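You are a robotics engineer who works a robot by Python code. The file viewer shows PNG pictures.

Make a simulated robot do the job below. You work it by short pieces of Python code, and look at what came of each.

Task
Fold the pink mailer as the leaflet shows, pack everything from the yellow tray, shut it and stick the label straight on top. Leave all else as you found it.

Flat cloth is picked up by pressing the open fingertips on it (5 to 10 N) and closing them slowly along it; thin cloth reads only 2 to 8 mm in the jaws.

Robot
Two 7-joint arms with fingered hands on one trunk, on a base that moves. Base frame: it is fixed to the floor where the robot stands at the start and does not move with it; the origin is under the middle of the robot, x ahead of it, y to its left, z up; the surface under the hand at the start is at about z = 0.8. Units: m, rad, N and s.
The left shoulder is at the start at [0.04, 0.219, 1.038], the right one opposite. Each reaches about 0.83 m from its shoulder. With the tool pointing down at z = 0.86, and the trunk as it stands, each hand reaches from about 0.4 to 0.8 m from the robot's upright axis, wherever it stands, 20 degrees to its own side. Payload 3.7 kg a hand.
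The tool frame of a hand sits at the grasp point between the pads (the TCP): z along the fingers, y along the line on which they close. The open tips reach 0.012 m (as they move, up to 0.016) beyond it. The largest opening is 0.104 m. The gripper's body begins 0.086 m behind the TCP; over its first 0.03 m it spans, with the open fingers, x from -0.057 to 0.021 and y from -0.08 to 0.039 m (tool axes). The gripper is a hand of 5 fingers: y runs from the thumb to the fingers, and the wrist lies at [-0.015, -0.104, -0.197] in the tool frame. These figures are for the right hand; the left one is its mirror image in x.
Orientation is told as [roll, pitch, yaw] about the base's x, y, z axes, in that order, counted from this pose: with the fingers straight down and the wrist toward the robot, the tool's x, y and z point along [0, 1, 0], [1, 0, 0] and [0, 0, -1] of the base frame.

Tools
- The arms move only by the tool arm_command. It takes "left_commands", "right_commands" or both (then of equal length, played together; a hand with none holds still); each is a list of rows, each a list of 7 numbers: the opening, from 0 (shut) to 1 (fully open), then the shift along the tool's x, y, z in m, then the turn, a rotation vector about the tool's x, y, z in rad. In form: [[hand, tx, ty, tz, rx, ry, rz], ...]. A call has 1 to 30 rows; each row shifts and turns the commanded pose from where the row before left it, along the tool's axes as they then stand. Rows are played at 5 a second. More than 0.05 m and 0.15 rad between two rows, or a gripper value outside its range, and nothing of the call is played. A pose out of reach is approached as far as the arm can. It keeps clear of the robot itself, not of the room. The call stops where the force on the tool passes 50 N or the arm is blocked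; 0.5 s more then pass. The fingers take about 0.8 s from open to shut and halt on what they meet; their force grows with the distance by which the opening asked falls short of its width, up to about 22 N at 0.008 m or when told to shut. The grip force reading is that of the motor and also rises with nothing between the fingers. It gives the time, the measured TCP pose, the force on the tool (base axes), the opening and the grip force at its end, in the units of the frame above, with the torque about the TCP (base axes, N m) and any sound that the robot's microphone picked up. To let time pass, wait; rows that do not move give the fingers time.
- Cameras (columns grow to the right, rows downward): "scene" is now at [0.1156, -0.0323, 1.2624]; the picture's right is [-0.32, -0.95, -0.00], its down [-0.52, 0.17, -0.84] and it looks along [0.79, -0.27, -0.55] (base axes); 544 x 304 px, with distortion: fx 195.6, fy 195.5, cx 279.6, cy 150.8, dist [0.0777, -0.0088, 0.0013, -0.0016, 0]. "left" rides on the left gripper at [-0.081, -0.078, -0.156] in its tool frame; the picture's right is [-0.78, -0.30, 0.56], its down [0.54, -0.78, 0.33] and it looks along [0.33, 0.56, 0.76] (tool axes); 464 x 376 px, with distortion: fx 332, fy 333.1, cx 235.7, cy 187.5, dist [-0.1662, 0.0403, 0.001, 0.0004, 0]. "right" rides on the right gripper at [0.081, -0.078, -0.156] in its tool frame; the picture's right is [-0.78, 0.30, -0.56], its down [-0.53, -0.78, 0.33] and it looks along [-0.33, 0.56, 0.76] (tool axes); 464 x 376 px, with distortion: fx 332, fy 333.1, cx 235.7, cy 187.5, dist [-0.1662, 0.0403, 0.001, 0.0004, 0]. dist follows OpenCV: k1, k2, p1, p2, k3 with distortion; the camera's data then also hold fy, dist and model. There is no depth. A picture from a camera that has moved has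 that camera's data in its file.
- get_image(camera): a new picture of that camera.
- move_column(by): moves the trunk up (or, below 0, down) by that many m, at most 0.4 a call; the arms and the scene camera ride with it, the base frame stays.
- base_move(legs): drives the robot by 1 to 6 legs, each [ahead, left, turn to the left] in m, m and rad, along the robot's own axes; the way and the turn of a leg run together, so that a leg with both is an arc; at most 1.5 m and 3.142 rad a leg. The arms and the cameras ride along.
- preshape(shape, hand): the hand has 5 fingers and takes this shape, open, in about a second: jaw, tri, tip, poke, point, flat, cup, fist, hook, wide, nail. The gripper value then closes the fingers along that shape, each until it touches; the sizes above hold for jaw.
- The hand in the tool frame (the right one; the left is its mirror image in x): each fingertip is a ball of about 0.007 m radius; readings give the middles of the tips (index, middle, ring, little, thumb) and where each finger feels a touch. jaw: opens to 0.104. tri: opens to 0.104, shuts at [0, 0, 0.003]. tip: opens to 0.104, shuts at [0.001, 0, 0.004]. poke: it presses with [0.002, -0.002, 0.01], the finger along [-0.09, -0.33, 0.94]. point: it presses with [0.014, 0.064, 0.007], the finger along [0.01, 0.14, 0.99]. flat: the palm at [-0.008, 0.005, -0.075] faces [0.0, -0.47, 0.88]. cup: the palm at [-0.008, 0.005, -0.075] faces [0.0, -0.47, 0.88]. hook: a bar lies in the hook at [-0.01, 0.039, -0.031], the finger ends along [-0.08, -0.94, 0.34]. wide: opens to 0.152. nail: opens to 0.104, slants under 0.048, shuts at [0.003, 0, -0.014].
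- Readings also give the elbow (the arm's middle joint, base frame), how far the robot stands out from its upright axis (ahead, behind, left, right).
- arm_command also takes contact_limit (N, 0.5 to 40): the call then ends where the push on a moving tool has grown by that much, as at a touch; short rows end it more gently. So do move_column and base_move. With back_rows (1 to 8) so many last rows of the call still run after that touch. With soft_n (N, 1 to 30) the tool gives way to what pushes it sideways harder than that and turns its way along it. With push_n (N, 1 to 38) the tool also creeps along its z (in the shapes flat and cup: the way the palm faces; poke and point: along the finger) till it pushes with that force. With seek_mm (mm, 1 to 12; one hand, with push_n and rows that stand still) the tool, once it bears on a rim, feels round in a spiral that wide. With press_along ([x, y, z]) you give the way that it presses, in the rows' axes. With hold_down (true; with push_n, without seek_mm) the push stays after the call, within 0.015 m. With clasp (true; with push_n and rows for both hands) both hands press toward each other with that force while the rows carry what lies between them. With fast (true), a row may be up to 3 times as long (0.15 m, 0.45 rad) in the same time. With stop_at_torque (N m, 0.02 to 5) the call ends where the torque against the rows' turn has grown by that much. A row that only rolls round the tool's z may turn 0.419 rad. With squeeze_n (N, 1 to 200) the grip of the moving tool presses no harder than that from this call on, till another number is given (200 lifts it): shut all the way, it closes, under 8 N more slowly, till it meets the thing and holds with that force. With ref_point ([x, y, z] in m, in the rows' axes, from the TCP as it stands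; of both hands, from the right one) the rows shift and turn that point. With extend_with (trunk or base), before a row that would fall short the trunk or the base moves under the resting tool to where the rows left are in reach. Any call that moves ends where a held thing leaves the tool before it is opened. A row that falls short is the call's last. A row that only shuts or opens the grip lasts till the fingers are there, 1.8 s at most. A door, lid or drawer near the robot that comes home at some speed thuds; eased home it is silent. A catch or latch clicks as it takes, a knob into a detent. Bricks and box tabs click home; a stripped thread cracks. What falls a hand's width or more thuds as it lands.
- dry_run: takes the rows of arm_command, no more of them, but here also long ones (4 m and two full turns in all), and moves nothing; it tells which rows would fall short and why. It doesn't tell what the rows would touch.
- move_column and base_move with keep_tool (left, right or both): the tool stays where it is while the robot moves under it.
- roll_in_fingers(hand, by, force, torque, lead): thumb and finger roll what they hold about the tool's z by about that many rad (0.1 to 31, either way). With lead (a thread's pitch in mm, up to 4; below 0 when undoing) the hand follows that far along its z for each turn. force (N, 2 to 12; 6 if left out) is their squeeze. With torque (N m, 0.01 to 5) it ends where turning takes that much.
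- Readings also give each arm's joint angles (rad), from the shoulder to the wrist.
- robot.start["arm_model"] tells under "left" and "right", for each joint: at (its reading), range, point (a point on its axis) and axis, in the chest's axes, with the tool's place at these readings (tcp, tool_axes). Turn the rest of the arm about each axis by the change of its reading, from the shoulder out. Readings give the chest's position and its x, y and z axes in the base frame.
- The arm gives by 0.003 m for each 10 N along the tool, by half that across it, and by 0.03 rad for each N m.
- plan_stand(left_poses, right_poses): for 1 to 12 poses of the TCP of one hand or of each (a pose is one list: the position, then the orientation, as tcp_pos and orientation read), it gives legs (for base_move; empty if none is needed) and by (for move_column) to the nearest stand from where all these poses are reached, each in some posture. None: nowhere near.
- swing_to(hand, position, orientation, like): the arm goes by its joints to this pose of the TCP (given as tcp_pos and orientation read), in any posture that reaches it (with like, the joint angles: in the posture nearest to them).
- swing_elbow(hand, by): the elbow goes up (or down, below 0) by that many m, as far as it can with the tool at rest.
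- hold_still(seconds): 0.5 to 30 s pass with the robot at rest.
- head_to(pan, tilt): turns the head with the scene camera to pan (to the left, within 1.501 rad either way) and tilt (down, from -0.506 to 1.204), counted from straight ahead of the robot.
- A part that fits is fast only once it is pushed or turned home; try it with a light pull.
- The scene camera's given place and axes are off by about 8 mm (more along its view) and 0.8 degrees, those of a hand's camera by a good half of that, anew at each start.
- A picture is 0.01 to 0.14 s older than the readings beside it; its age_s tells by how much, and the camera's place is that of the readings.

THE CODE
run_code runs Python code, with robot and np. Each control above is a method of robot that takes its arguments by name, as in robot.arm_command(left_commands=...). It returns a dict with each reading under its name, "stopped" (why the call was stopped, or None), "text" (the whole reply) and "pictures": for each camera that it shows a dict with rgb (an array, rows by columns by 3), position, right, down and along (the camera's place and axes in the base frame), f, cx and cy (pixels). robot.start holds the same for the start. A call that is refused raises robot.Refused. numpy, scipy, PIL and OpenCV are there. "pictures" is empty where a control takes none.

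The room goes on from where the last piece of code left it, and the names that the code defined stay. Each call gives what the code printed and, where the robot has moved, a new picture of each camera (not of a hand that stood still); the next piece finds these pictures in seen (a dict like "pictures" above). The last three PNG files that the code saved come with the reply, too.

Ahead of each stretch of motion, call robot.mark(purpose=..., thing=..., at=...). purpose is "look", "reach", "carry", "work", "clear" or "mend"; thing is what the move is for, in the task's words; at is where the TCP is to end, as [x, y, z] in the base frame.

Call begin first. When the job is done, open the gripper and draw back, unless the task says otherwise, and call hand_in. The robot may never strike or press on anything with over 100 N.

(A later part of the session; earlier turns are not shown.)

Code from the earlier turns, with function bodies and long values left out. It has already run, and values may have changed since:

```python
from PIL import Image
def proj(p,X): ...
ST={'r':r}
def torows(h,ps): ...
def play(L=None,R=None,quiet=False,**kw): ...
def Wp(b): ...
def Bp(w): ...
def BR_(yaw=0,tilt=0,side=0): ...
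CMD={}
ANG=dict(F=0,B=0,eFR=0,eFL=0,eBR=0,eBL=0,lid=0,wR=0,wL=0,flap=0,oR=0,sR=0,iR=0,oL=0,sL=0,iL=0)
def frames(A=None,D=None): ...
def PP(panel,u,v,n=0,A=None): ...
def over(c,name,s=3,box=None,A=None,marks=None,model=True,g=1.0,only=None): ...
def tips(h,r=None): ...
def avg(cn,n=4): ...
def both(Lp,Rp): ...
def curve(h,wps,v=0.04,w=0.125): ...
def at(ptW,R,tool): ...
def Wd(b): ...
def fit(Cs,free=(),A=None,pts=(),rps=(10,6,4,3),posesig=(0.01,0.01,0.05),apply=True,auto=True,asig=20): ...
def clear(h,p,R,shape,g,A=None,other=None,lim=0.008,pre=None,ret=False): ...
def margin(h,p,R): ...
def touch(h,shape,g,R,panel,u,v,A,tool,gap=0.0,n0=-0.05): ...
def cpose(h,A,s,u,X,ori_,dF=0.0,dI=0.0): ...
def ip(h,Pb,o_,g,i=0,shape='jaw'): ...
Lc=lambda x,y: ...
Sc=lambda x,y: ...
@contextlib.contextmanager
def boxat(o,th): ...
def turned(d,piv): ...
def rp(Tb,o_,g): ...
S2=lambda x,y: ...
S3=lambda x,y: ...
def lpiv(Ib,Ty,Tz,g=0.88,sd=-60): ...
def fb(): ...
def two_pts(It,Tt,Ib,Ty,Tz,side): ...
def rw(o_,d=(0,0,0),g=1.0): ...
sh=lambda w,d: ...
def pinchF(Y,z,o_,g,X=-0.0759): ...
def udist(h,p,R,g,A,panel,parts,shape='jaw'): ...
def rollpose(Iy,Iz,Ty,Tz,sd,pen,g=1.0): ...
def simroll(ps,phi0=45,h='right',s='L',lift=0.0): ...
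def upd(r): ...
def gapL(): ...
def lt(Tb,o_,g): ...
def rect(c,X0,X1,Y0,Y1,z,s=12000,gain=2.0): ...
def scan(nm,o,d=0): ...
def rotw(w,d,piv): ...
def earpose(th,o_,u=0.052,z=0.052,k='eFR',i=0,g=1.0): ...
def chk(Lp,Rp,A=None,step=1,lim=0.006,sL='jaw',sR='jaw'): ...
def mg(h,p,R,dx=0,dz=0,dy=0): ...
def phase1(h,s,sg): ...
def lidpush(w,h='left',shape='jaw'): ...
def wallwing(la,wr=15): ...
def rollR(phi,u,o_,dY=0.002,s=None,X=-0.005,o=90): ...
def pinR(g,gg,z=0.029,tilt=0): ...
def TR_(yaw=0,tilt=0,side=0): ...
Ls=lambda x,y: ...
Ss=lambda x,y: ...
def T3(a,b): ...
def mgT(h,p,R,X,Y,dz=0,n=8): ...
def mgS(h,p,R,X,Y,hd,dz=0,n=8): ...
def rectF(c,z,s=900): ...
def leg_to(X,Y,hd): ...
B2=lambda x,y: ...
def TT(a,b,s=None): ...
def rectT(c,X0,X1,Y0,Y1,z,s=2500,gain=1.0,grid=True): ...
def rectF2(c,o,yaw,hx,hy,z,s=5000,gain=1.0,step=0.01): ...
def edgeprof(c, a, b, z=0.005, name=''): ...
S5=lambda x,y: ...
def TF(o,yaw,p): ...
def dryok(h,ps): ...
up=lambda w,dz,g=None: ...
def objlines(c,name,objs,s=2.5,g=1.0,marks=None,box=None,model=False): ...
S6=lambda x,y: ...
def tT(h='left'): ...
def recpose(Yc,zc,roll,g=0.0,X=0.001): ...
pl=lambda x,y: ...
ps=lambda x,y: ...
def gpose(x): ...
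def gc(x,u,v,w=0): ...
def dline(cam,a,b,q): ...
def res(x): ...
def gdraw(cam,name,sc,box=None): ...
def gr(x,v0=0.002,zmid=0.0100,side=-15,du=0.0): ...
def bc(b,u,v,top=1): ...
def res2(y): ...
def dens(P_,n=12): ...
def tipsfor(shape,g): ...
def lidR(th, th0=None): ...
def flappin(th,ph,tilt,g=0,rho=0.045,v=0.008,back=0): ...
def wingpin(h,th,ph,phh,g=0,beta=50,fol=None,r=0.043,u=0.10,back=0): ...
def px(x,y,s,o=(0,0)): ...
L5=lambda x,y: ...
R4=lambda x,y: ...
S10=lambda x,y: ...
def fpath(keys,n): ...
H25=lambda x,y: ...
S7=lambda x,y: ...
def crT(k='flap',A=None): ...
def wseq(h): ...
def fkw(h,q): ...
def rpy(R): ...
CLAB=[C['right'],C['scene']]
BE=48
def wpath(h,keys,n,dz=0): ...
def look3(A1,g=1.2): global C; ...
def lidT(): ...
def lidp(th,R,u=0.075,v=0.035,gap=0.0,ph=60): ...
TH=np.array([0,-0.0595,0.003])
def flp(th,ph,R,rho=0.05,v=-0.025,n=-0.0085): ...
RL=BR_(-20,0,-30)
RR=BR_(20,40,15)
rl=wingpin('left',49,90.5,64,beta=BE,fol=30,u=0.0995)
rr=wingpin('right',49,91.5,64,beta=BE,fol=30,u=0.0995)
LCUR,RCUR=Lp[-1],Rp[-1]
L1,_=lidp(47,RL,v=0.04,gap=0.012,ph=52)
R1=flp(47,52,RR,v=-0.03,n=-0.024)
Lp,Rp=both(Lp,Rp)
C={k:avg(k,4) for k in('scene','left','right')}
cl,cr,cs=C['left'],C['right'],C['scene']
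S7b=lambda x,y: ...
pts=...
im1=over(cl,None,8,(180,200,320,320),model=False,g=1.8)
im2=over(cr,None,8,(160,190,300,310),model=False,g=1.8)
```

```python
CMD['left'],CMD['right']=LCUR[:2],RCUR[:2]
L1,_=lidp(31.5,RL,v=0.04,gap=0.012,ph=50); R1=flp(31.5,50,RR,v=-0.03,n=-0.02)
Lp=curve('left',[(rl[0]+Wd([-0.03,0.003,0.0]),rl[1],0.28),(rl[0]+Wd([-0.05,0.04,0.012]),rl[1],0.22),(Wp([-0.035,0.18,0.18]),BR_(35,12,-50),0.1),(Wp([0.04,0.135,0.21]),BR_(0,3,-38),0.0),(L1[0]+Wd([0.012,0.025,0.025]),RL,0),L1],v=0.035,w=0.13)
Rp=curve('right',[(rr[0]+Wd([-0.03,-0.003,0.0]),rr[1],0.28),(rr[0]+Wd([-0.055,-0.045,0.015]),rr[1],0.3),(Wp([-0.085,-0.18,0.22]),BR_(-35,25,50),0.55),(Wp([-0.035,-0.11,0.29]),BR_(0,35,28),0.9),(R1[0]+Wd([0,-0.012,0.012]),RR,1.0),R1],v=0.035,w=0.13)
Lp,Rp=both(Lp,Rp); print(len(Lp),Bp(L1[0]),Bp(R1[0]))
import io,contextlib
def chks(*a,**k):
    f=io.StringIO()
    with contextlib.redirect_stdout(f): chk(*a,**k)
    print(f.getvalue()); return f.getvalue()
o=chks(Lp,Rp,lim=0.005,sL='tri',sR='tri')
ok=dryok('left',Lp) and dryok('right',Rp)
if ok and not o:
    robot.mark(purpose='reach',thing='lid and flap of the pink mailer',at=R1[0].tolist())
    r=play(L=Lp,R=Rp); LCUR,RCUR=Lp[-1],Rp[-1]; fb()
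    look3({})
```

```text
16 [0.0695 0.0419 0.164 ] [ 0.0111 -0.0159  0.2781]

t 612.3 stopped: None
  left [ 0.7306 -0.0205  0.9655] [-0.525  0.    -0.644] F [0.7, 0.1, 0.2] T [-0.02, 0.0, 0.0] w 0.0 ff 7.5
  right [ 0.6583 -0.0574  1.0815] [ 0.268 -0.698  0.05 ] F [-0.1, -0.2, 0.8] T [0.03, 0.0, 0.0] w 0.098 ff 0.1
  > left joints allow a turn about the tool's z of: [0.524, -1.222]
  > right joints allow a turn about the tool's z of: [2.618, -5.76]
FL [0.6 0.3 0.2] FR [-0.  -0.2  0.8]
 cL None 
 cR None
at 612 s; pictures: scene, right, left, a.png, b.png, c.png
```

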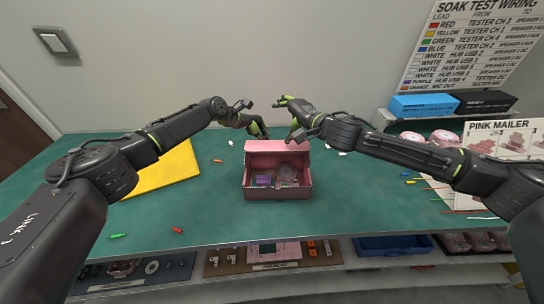

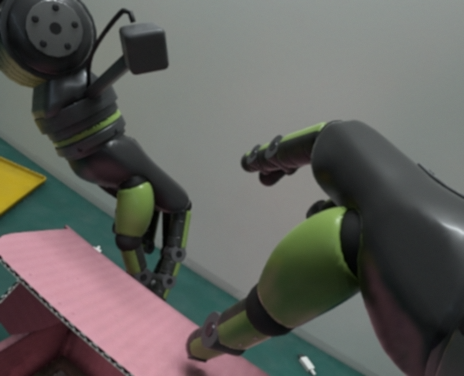

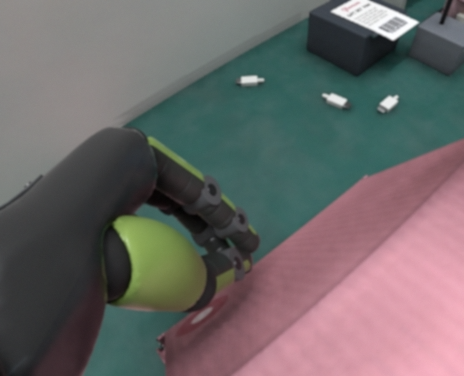

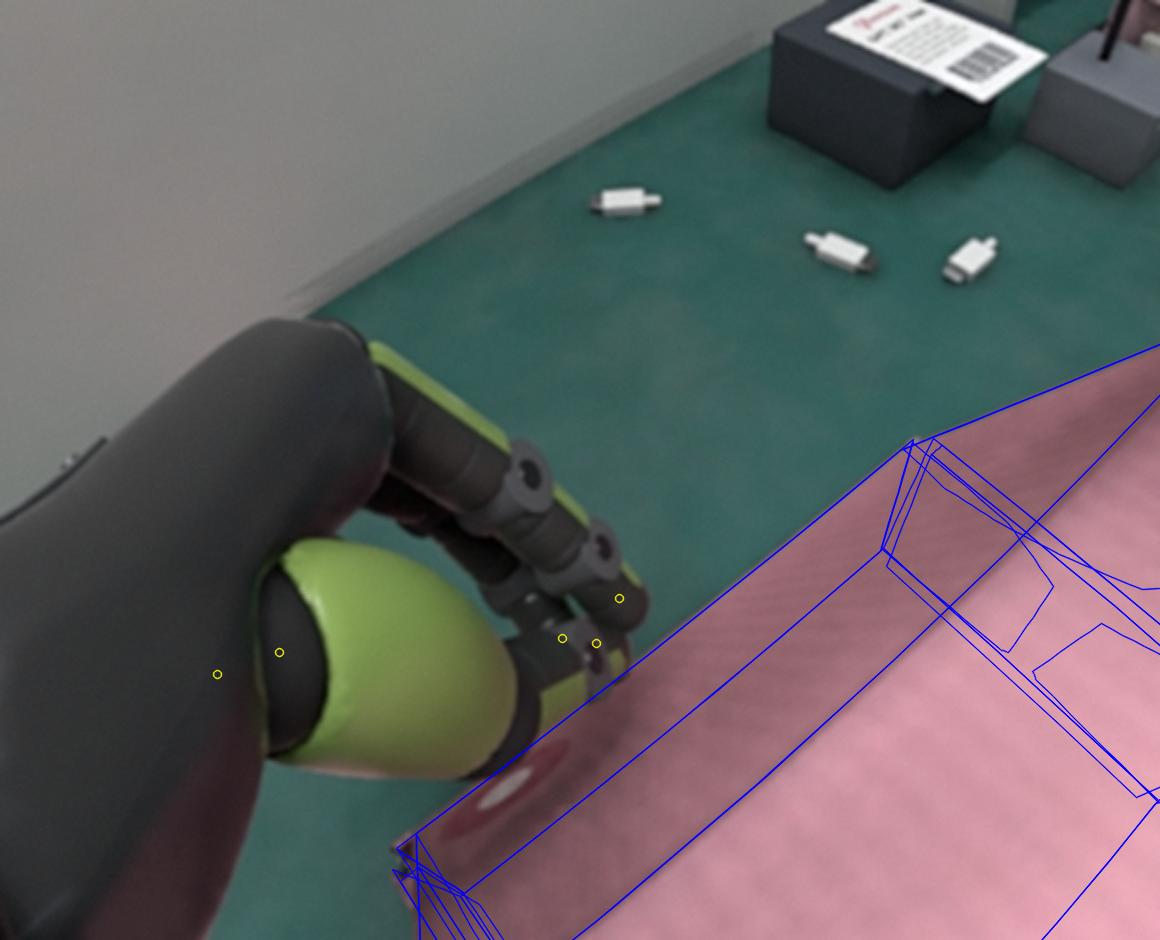

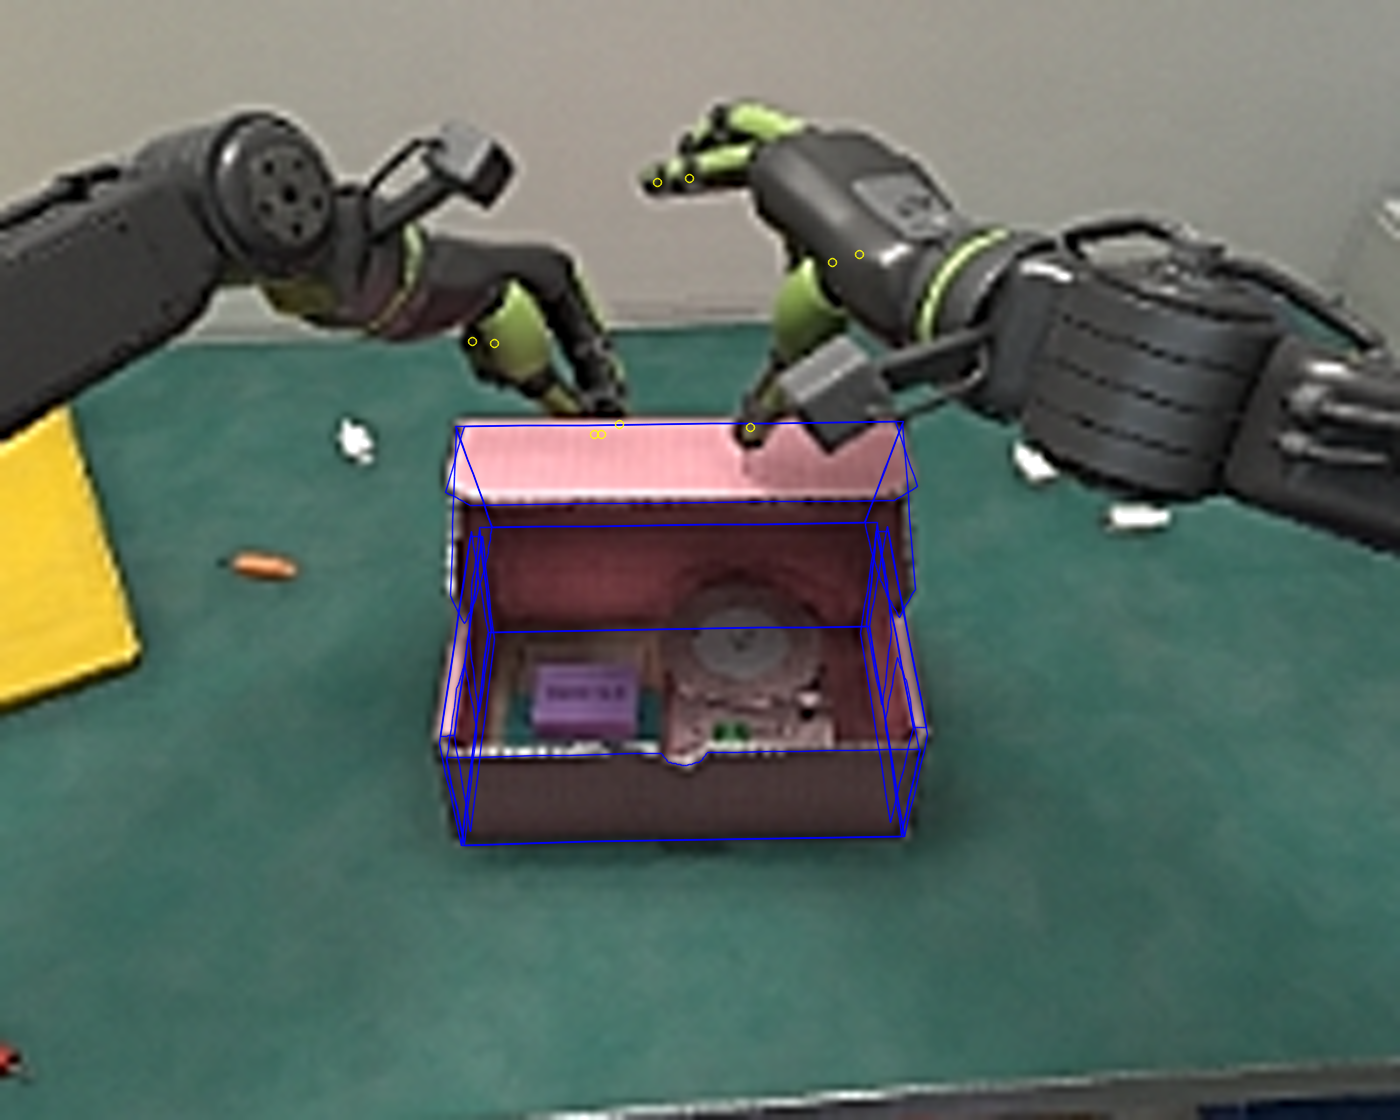

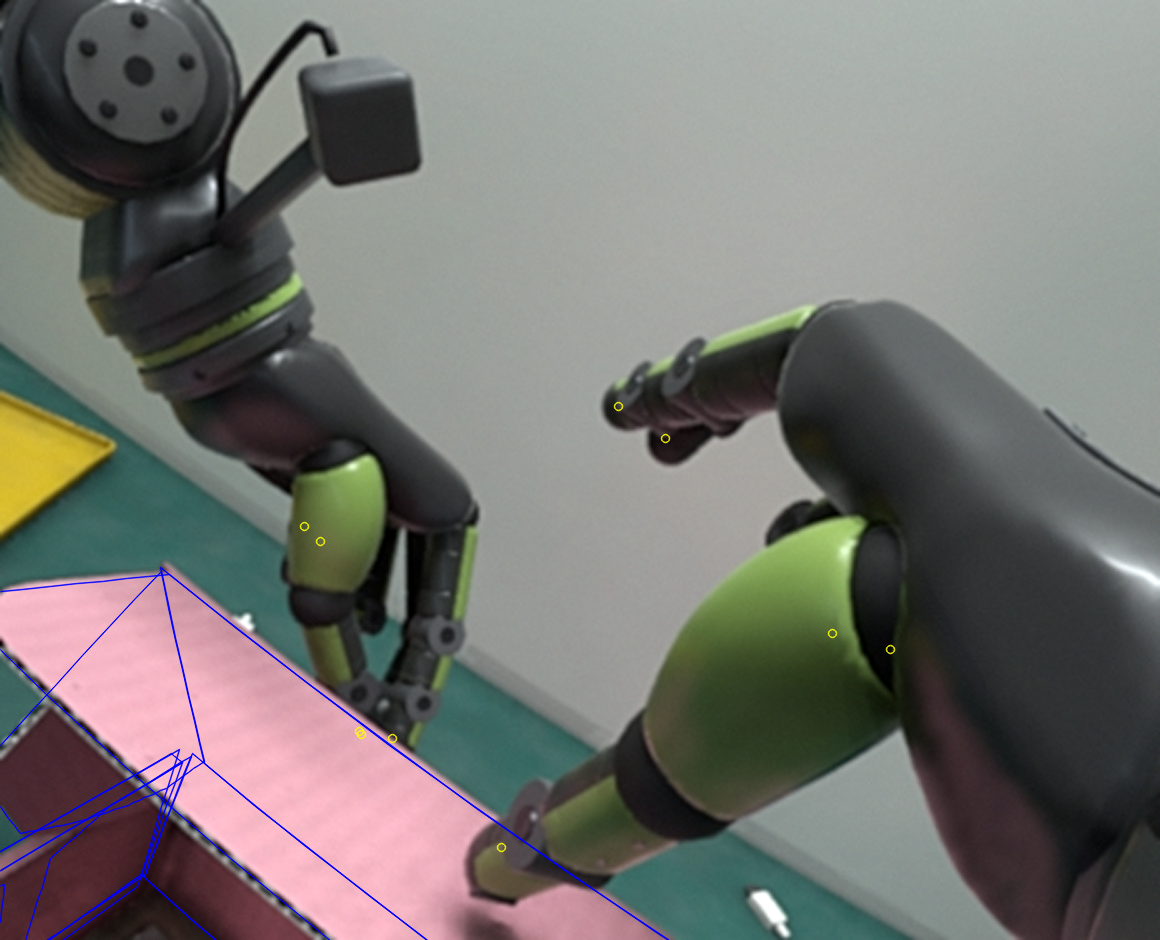

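```python
CLAB.append(C['left'])
TH=np.array(ST['r']['right_fingertips'][4]); print(TH,ST['r']['left_fingertips'])
def tuck(keys,n):
    K=np.array(keys,float); t=np.linspace(0,len(K)-1,n+1)[1:]; Lp=[];Rp=[]
    for x in t:
        th,ph,gap,rho=[np.interp(x,np.arange(len(K)),K[:,j]) for j in range(4)]
        l,_=lidp(th,RL,v=0.04,gap=0.0,ph=ph); nrm=PP('lid',0,0,-1,{'lid':th})-PP('lid',0,0,0,{'lid':th})
        Lp.append((l[0]+gap*nrm,RL,0.0)); Rp.append(flp(th,ph,RR,rho=rho,v=-0.03,n=-0.009))
    return Lp,Rp
CMD['left'],CMD['right']=LCUR[:2],RCUR[:2]
La,Ra=tuck([(31.5,50,0.012,0.05),(31.5,51,0.006,0.05)],2)
Ra[0]=flp(31.5,50,RR,v=-0.03,n=-0.013)
Lb,Rb_=tuck([(31.5,51,0.006,0.05),(41,62,0.001,0.05),(50,78,-0.001,0.05)],12)
Lp=La+Lb+[Lb[-1]]*2; Rp=Ra+Rb_+[Rb_[-1]]*2
t=robot.dry_run(left_commands=torows('left',Lp),right_commands=torows('right',Rp))['text']; print(t[:100])
if 'fall short' not in t:
    robot.mark(purpose='work',thing='tuck the flap in and shut the lid',at=flp(67,104,RR,v=-0.03)[0].tolist())
    r=play(L=Lp,R=Rp,contact_limit=9); LCUR,RCUR=Lp[-1],Rp[-1]; fb(); print(lidT())
    look3({'wL':88,'wR':88,'lid':49,'flap':76})
```

```text
[-0.0008 -0.059   0.0014] [[-0.0088, 0.0036, 0.0034], [0.0093, 0.0031, 0.005], [0.025, -0.006, -0.0657], [0.0368, -0.0056, -0.0704], [-0.0003, -0.0036, 0.0023]]
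every row is in reach
left fingertips at the last pose, as now bent (base frame): [[0.694, -0.019, 0
t 616.8 stopped: None
  left [ 0.6981 -0.0101  0.9478] [-0.525  0.    -0.644] F [1.1, -0.9, 0.5] T [-0.01, -0.01, -0.04] w 0.0 ff 6.9
  right [ 0.6211 -0.0468  1.0016] [ 0.27  -0.695  0.049] F [-1.6, 0.0, 0.9] T [0.06, 0.15, -0.04] w 0.0941 ff 0.0
  > left_mean force: [0.97, -0.02, 1.09]
  > right_mean force: [-1.34, 0.5, 1.88]
  > right_touch: [-, -, -, -, [-0.0035, -0.0599, 0.0082]]
  > left joints allow a turn about the tool's z of: [0.698, -1.571]
  > right joints allow a turn about the tool's z of: [2.443, -5.585]
FL [ 1.3 -0.5  0.5] FR [-1.5 -0.5  0.9]
 cL None 
 cR [None, None, None, None, [-0.0654, -0.0301, 0.1545]]
0.294
at 618 s; pictures: scene, right, left, a.png, b.png, c.png
```

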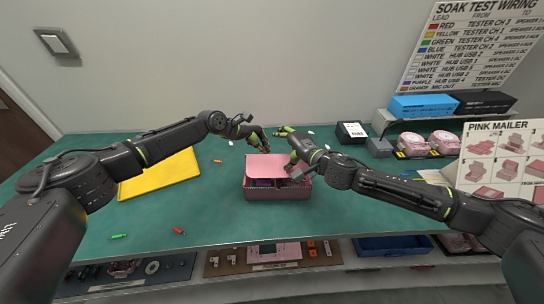

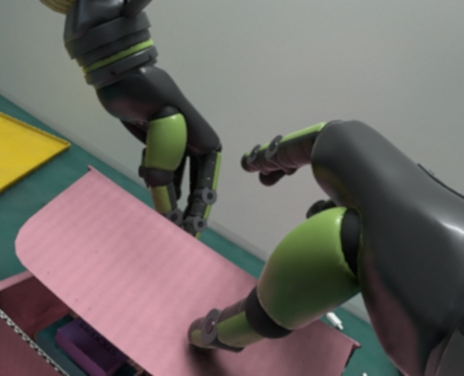

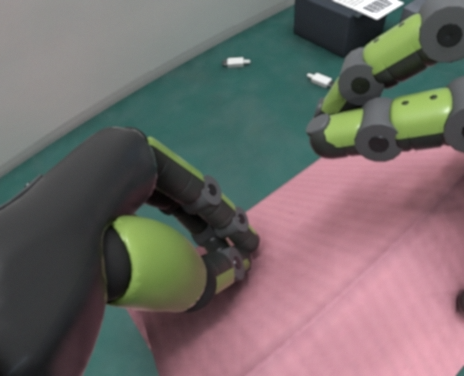

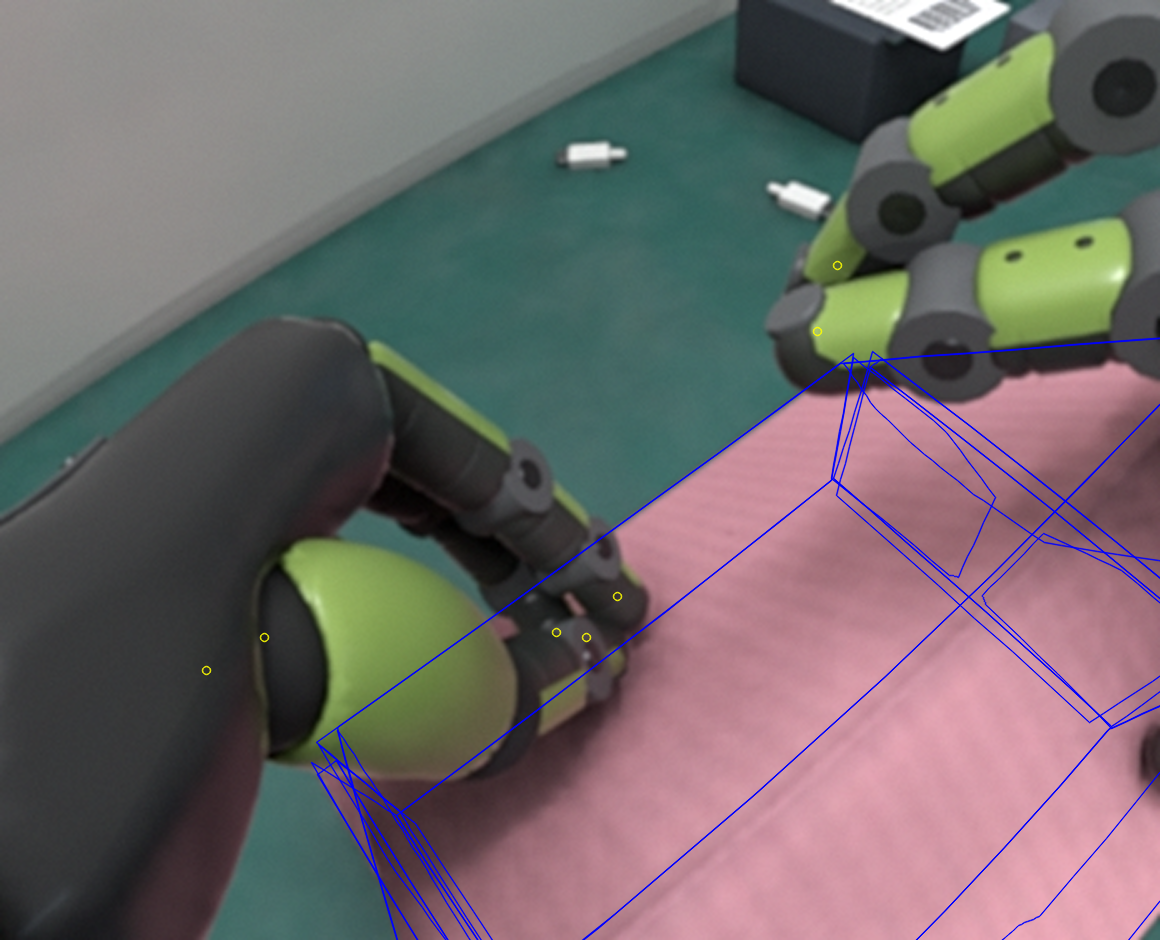

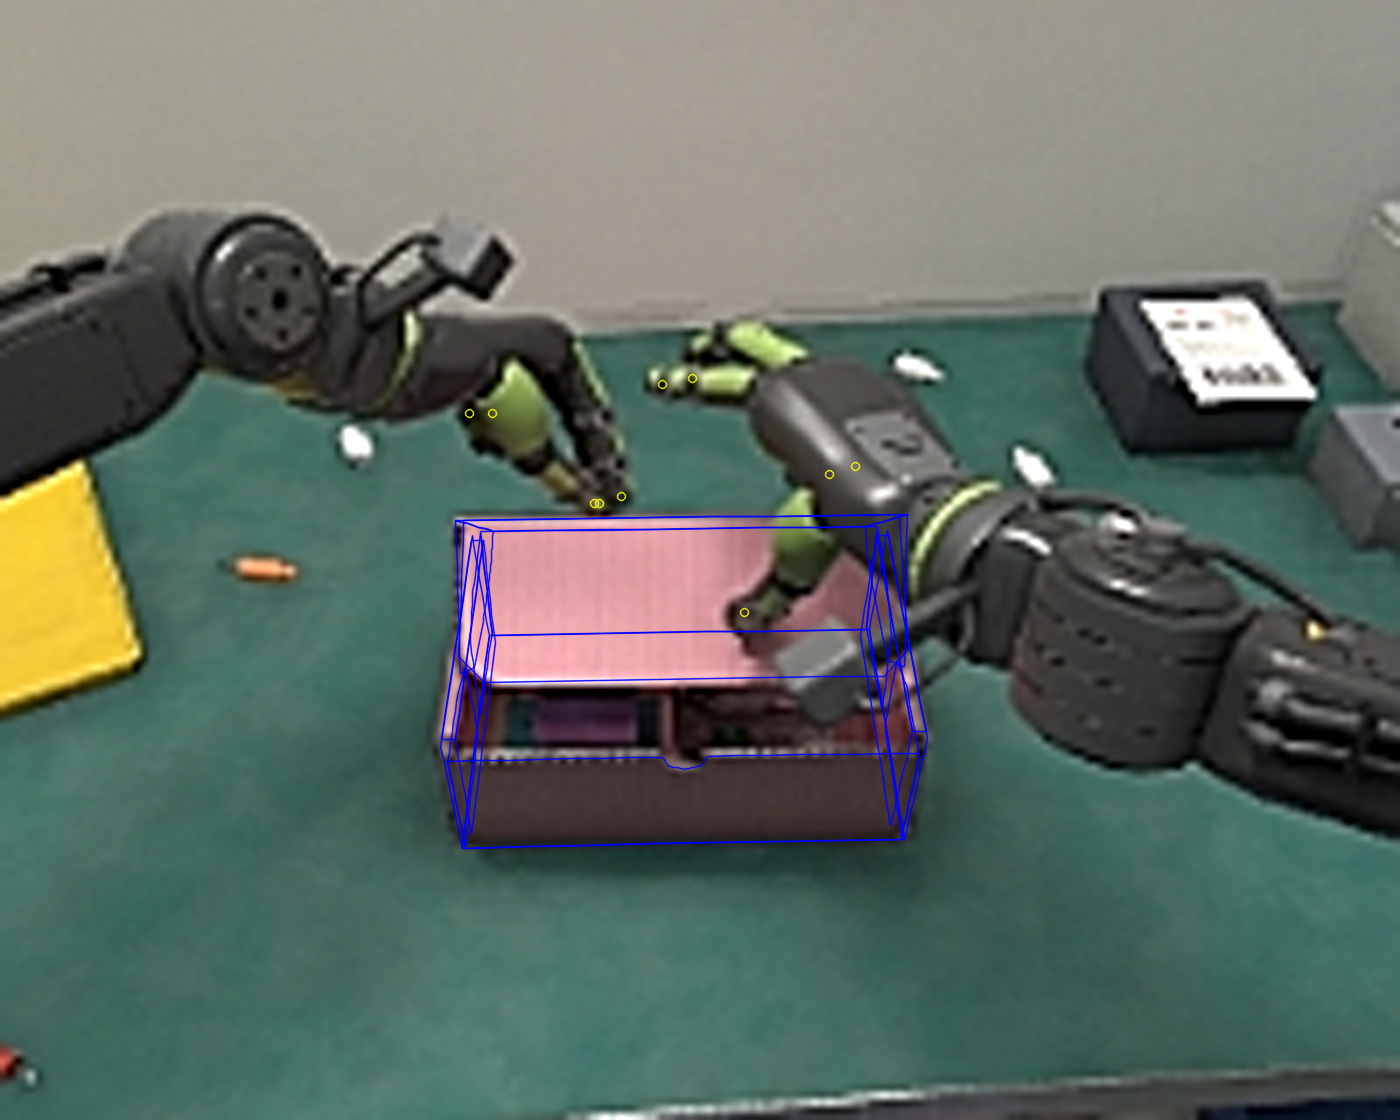

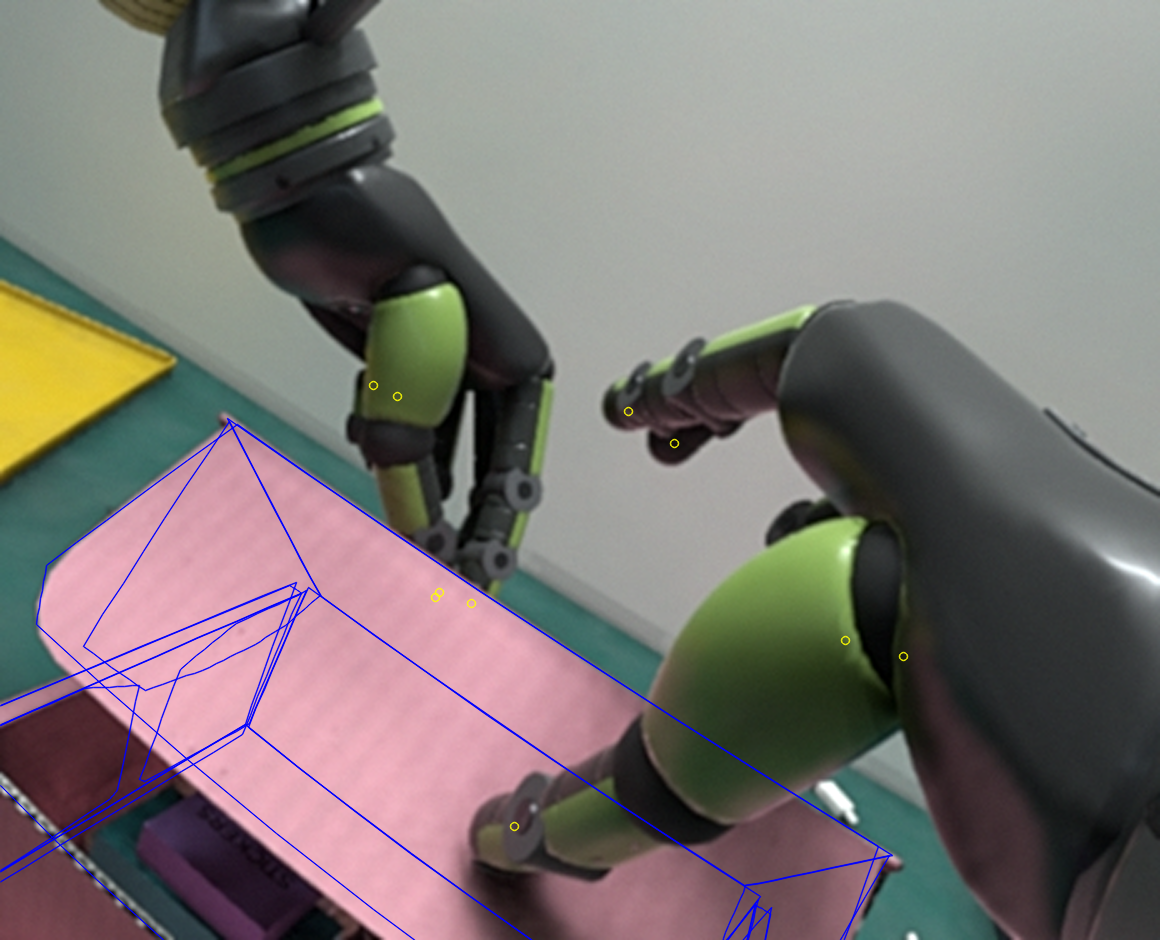

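```python
CMD['left'],CMD['right']=LCUR[:2],RCUR[:2]
Lp,Rp=tuck([(50,78,-0.001,0.05),(56,93,-0.0015,0.05),(61,102,-0.002,0.05)],8)
Lp+=[Lp[-1]]*2; Rp+=[Rp[-1]]*2
for th,ph in((56,93),(61,100),(64,100)): print(Bp(PP('flap',0.077,0,0,{'lid':th,'flap':ph})).round(4))
print(Bp(PP('F',0.0813,0)))
t=robot.dry_run(left_commands=torows('left',Lp),right_commands=torows('right',Rp))['text']; print(t[:100])
if 'fall short' not in t:
    r=play(L=Lp,R=Rp,contact_limit=8); LCUR,RCUR=Lp[-1],Rp[-1]; fb(); print(lidT())
    look3({'wL':88,'wR':88,'lid':60,'flap':101})
```

```text
[-0.0753 -0.      0.1053]
[-0.0683 -0.      0.0875]
[-0.0683  0.      0.0796]
[-0.0831 -0.      0.082 ]
every row is in reach
left fingertips at the last pose, as now bent (base frame): [[0.684, -0.017, 0
  off right [-0.0024 -0.0004  0.0018] 0.009
t 622.2 stopped: None
  left [ 0.6867 -0.0062  0.9367] [-0.525  0.    -0.644] F [0.6, 0.1, 1.5] T [-0.02, 0.02, 0.01] w 0.0 ff 6.6
  right [ 0.6232 -0.0477  0.9578] [ 0.272 -0.693  0.047] F [-3.0, 2.1, 3.4] T [0.06, 0.2, -0.07] w 0.0959 ff 0.0
  > left_mean force: [0.3, -0.17, 0.46]
  > right_mean force: [-2.92, 1.34, 2.46]
  > right_touch: [-, -, -, -, [-0.0023, -0.0524, 0.0062]]
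  > left joints allow a turn about the tool's z of: [0.873, -1.571]
  > right joints allow a turn about the tool's z of: [2.793, -5.411]
FL [0.5 0.3 1.5] FR [-3.5  1.1  3.4]
 cL None 
 cR [None, None, None, None, [-0.0594, -0.0282, 0.1173]]
0.294
at 623 s; pictures: scene, right, left, a.png, b.png, c.png
```

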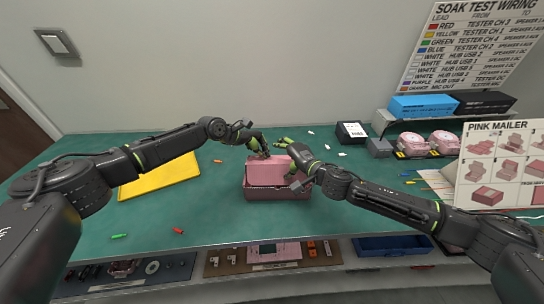

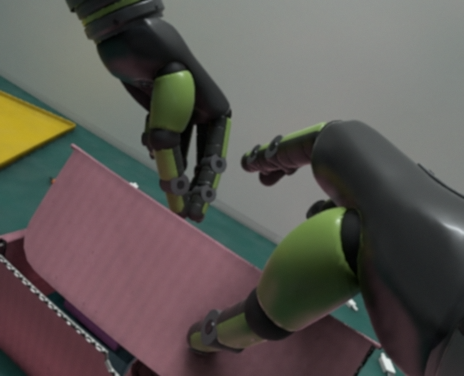

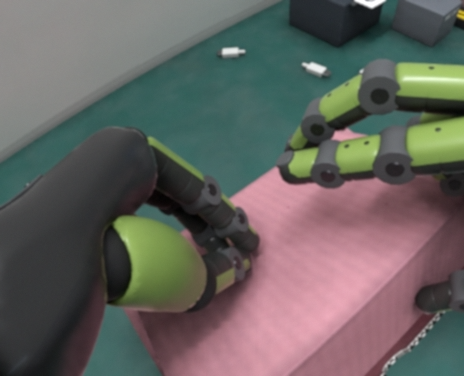

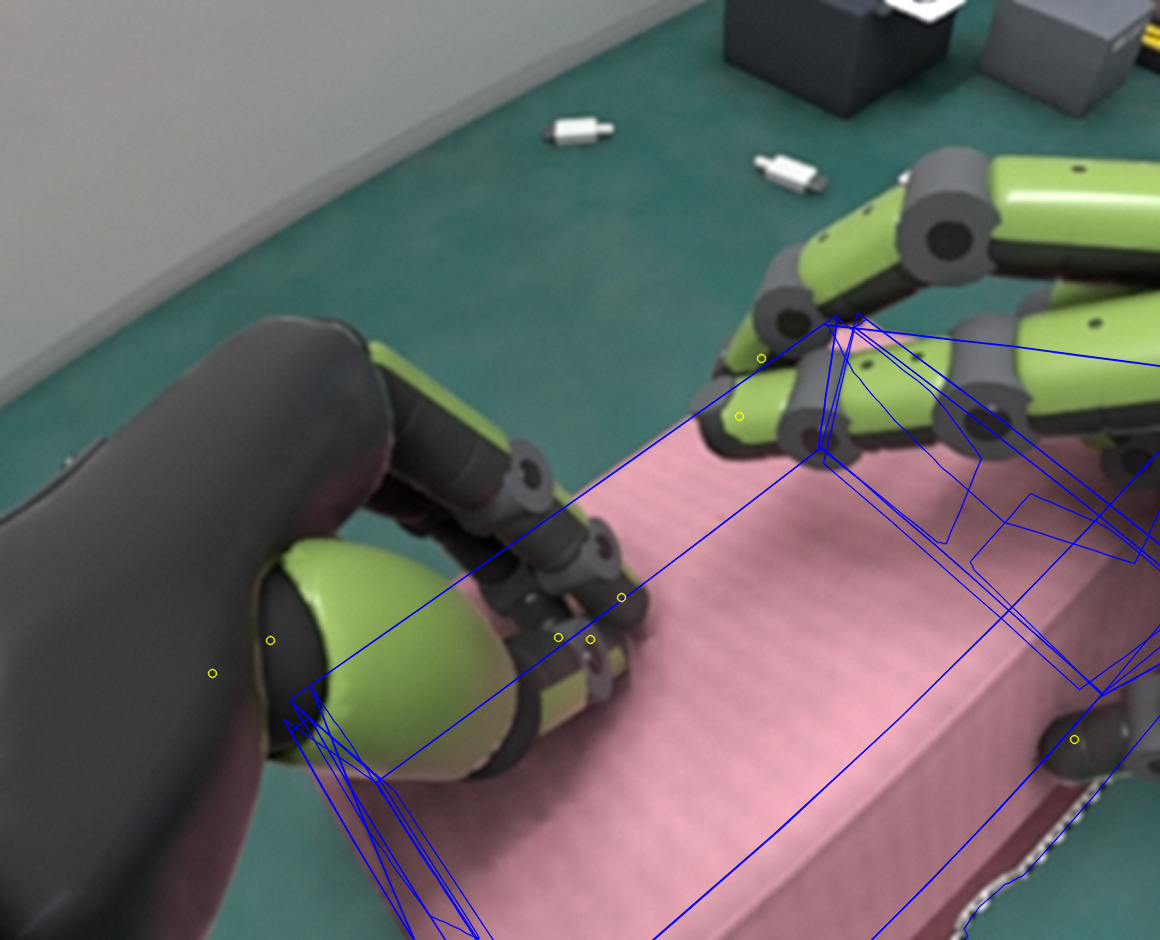

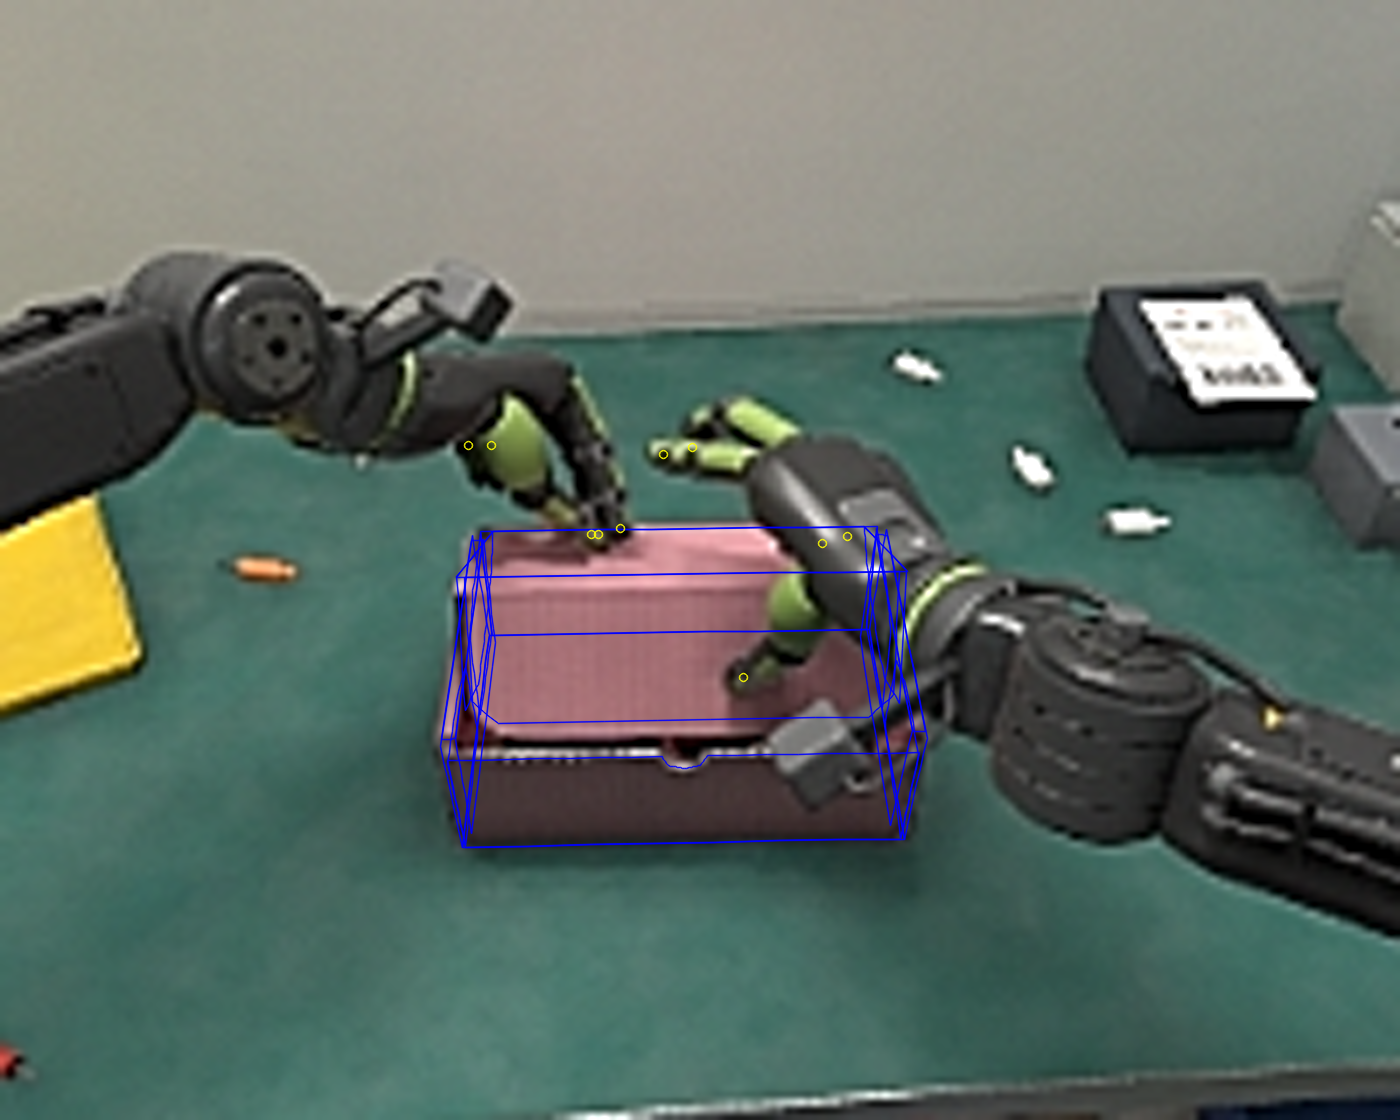

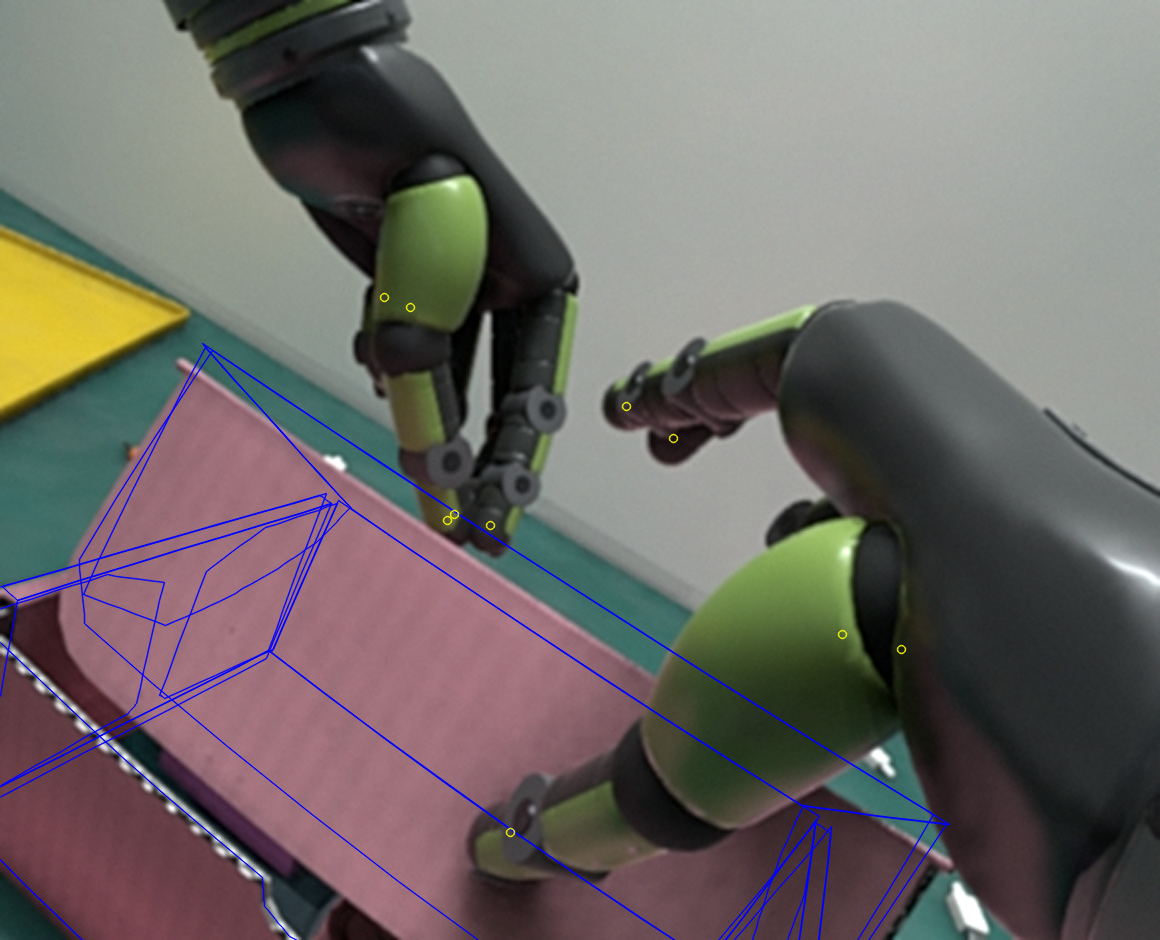

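```python
cl,cr,cs=C['left'],C['right'],C['scene']
pts=[(cr,'lid',(0.142,0.107),H25(181,364)),(cr,'lid',(0.142,-0.107),H25(947,866)),(cr,'flap',(0.077,0.085),H25(88,683)),(cs,'lid',(0.142,0.107),S7b(457,592)),(cs,'flap',(0.077,0.085),S7b(500,742)),(cs,'F',(0.0703,0),S7b(683,766)),(cs,'F',(0.0813,-0.1145),S7b(444,756)),(cs,'base',(-0.0759,0.1164),S7b(463,843)),(cs,'base',(-0.0759,-0.1164),S7b(903,836)),(cs,'lid',(0,0.107),S7b(490,529)),(cl,'F',(0.0813,0.011),H25(1020,877)),(cl,'lid',(0,-0.107),H25(840,322))]
A_=fit([cl,cr,cs],['lid','flap','B','F'],A={'lid':63,'flap':98},pts=pts,auto=False,apply=True,posesig=(0.002,0.002,0.01))
for c_,k,uv,q in pts: print('LRS'[[id(cl),id(cr),id(cs)].index(id(c_))],k,uv,(proj(c_,PP(k,*uv))[0]-q).round(1))
print('tip',Bp(PP('flap',0.077,0)).round(4),'wall',Bp(PP('F',0.0813,0)).round(4),'hinge',Bp(PP('lid',0,0)).round(4))
print('thumb in flap',np.linalg.inv(frames()['flap'])@np.r_[Bp(tips('right')[4]),1]); print('left tips in lid',[(np.linalg.inv(frames()['lid'])@np.r_[Bp(t),1])[:3].round(4) for t in tips('left')[[0,1,4]]])
```

```text
n [] rms 3.35 shift(box axes) [ 0.0017 -0.001 ] turn -0.83 {'lid': (np.float64(59.4), np.float64(1.2)), 'flap': (np.float64(101.0), np.float64(0.8)), 'B': (np.float64(89.8), np.float64(1.0)), 'F': (np.float64(84.2), np.float64(1.0))}
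R lid (0.142, 0.107) [ 0.1 -0.1]
R lid (0.142, -0.107) [-3.9  0.2]
R flap (0.077, 0.085) [-0.4 -9. ]
S lid (0.142, 0.107) [-0.1  0.2]
S flap (0.077, 0.085) [ 1.5 -0.9]
S F (0.0703, 0) [0.1 0.1]
S F (0.0813, -0.1145) [0.4 0.1]
S base (-0.0759, 0.1164) [-0.1 -0.2]
S base (-0.0759, -0.1164) [0.1 0.4]
S lid (0, 0.107) [0.9 0.5]
L F (0.0813, 0.011) [ 0.8 -1.6]
L lid (0, -0.107) [-1.2  2.5]
tip [-0.072  -0.      0.0824] wall [-0.0841 -0.      0.0819] hinge [0.0761 0.     0.0823]
thumb in flap [ 0.0411 -0.0286 -0.0078  1.    ]
left tips in lid [array([ 0.0745,  0.033 , -0.0178]), array([ 0.0658,  0.0486, -0.0126]), array([ 0.0759,  0.0442, -0.0145])]
at 623 s; pictures: none, as the robot has not moved
```

```python
TL=np.array(ST['r']['left_fingertips'])[[0,1,4]]
RL=LCUR[1]; RR=RCUR[1]
def lidq(th,u=0.07,v=0.047,gap=0.0):
    A={'lid':th}; nrm=PP('lid',0,0,-1,A)-PP('lid',0,0,0,A)
    p=at(PP('lid',u,v,0,A),RL,TL[1]); d=min((p+RL@t-PP('lid',u,v,0,A))@nrm for t in TL)
    return (p+(0.0085+gap-d)*nrm,RL,0.0)
CMD['left'],CMD['right']=LCUR[:2],RCUR[:2]
r0=flp(59.4,101,RR,rho=0.0411,v=-0.0286,n=-0.0078); offR=RCUR[0]-r0[0]; print(offR)
ths=[61.5,63.5,65.5,67.5,69.5,71]
Lp=[lidq(t,u=0.066+0.001*i,gap=g_) for i,(t,g_) in enumerate(zip(ths,[0.002,0,-0.001,-0.0015,-0.0015,-0.0015]))]
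Rp=[(flp(t,101-0.25*(t-59.4),RR,rho=0.0411,v=-0.0286,n=-0.0078)[0]+offR,RR,1.0) for t in ths]
print(Bp(Rp[-1][0]+RR@TH))
e=Rp[-1][0]
Rp+=[(e+Wd([-0.005,0,0.004]),RR,1.0),(e+Wd([-0.014,-0.003,0.014]),RR,1.0),(e+Wd([-0.028,-0.012,0.028]),RR,0.95),(e+Wd([-0.04,-0.03,0.04]),RR,0.9)]
Lp+=[lidq(t,u=0.072,gap=-0.0015) for t in (72.5,74.5,77,80)]
Lp+=[Lp[-1]]*2; Rp+=[Rp[-1]]*2
for i,t_ in((5,71),(7,74),(9,80)): print(clear('left',Lp[i][0],RL,'tri',0,A={'lid':t_,'flap':95},other=(Rp[i][0],RR,'tri',1.0),lim=0.002),'|',clear('right',Rp[i][0],RR,'tri',1.0,A={'lid':t_,'flap':92},lim=0.01))
t=robot.dry_run(left_commands=torows('left',Lp),right_commands=torows('right',Rp))['text']; print(t[:100])
if 'fall short' not in t:
    r=play(L=Lp,R=Rp,contact_limit=12); LCUR,RCUR=Lp[-1],Rp[-1]; fb(); print(lidT())
    look3({'wL':88,'wR':88,'lid':79,'flap':90})
```

```text
[ 0.0007 -0.0016 -0.004 ]
[-0.0724 -0.0299  0.0861]
thumb3/lid- -0, middle3/lid- 1, index2/other index3 22 | thumb3/flap- -8, thumb3/F+ 4, thumb2/flap- 4
thumb3/lid- -0, middle3/lid- -0 | thumb3/F- 9
middle3/lid- -0, thumb3/lid- 2 | 
every row is in reach
left fingertips at the last pose, as now bent (base frame): [[0.665, -0.012, 0
t 629.6 stopped: None
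  left [ 0.6688 -0.0019  0.9127] [-0.526 -0.005 -0.645] F [2.3, -0.2, 3.4] T [-0.02, -0.06, -0.03] w 0.0 ff 6.7
  right [ 0.5706 -0.0609  0.9676] [ 0.267 -0.697  0.049] F [-1.3, -0.6, -0.2] T [0.03, 0.02, -0.01] w 0.0941 ff 0.2
  > left_mean force: [2.1, -0.47, 3.99]
  > left_touch: [-, [0.009, 0.0008, 0.0079], -, -, -]
  > right_mean force: [-0.26, 0.56, 0.36]
  > left joints allow a turn about the tool's z of: [1.047, -1.745]
  > right joints allow a turn about the tool's z of: [2.269, -5.411]
FL [2.3 0.5 3.4] FR [-1.1 -1.  -0.2]
 cL [None, [0.0047, 0.0457, 0.0994], None, None, None] 
 cR None
0.338
at 630 s; pictures: scene, right, left, a.png, b.png, c.png
```

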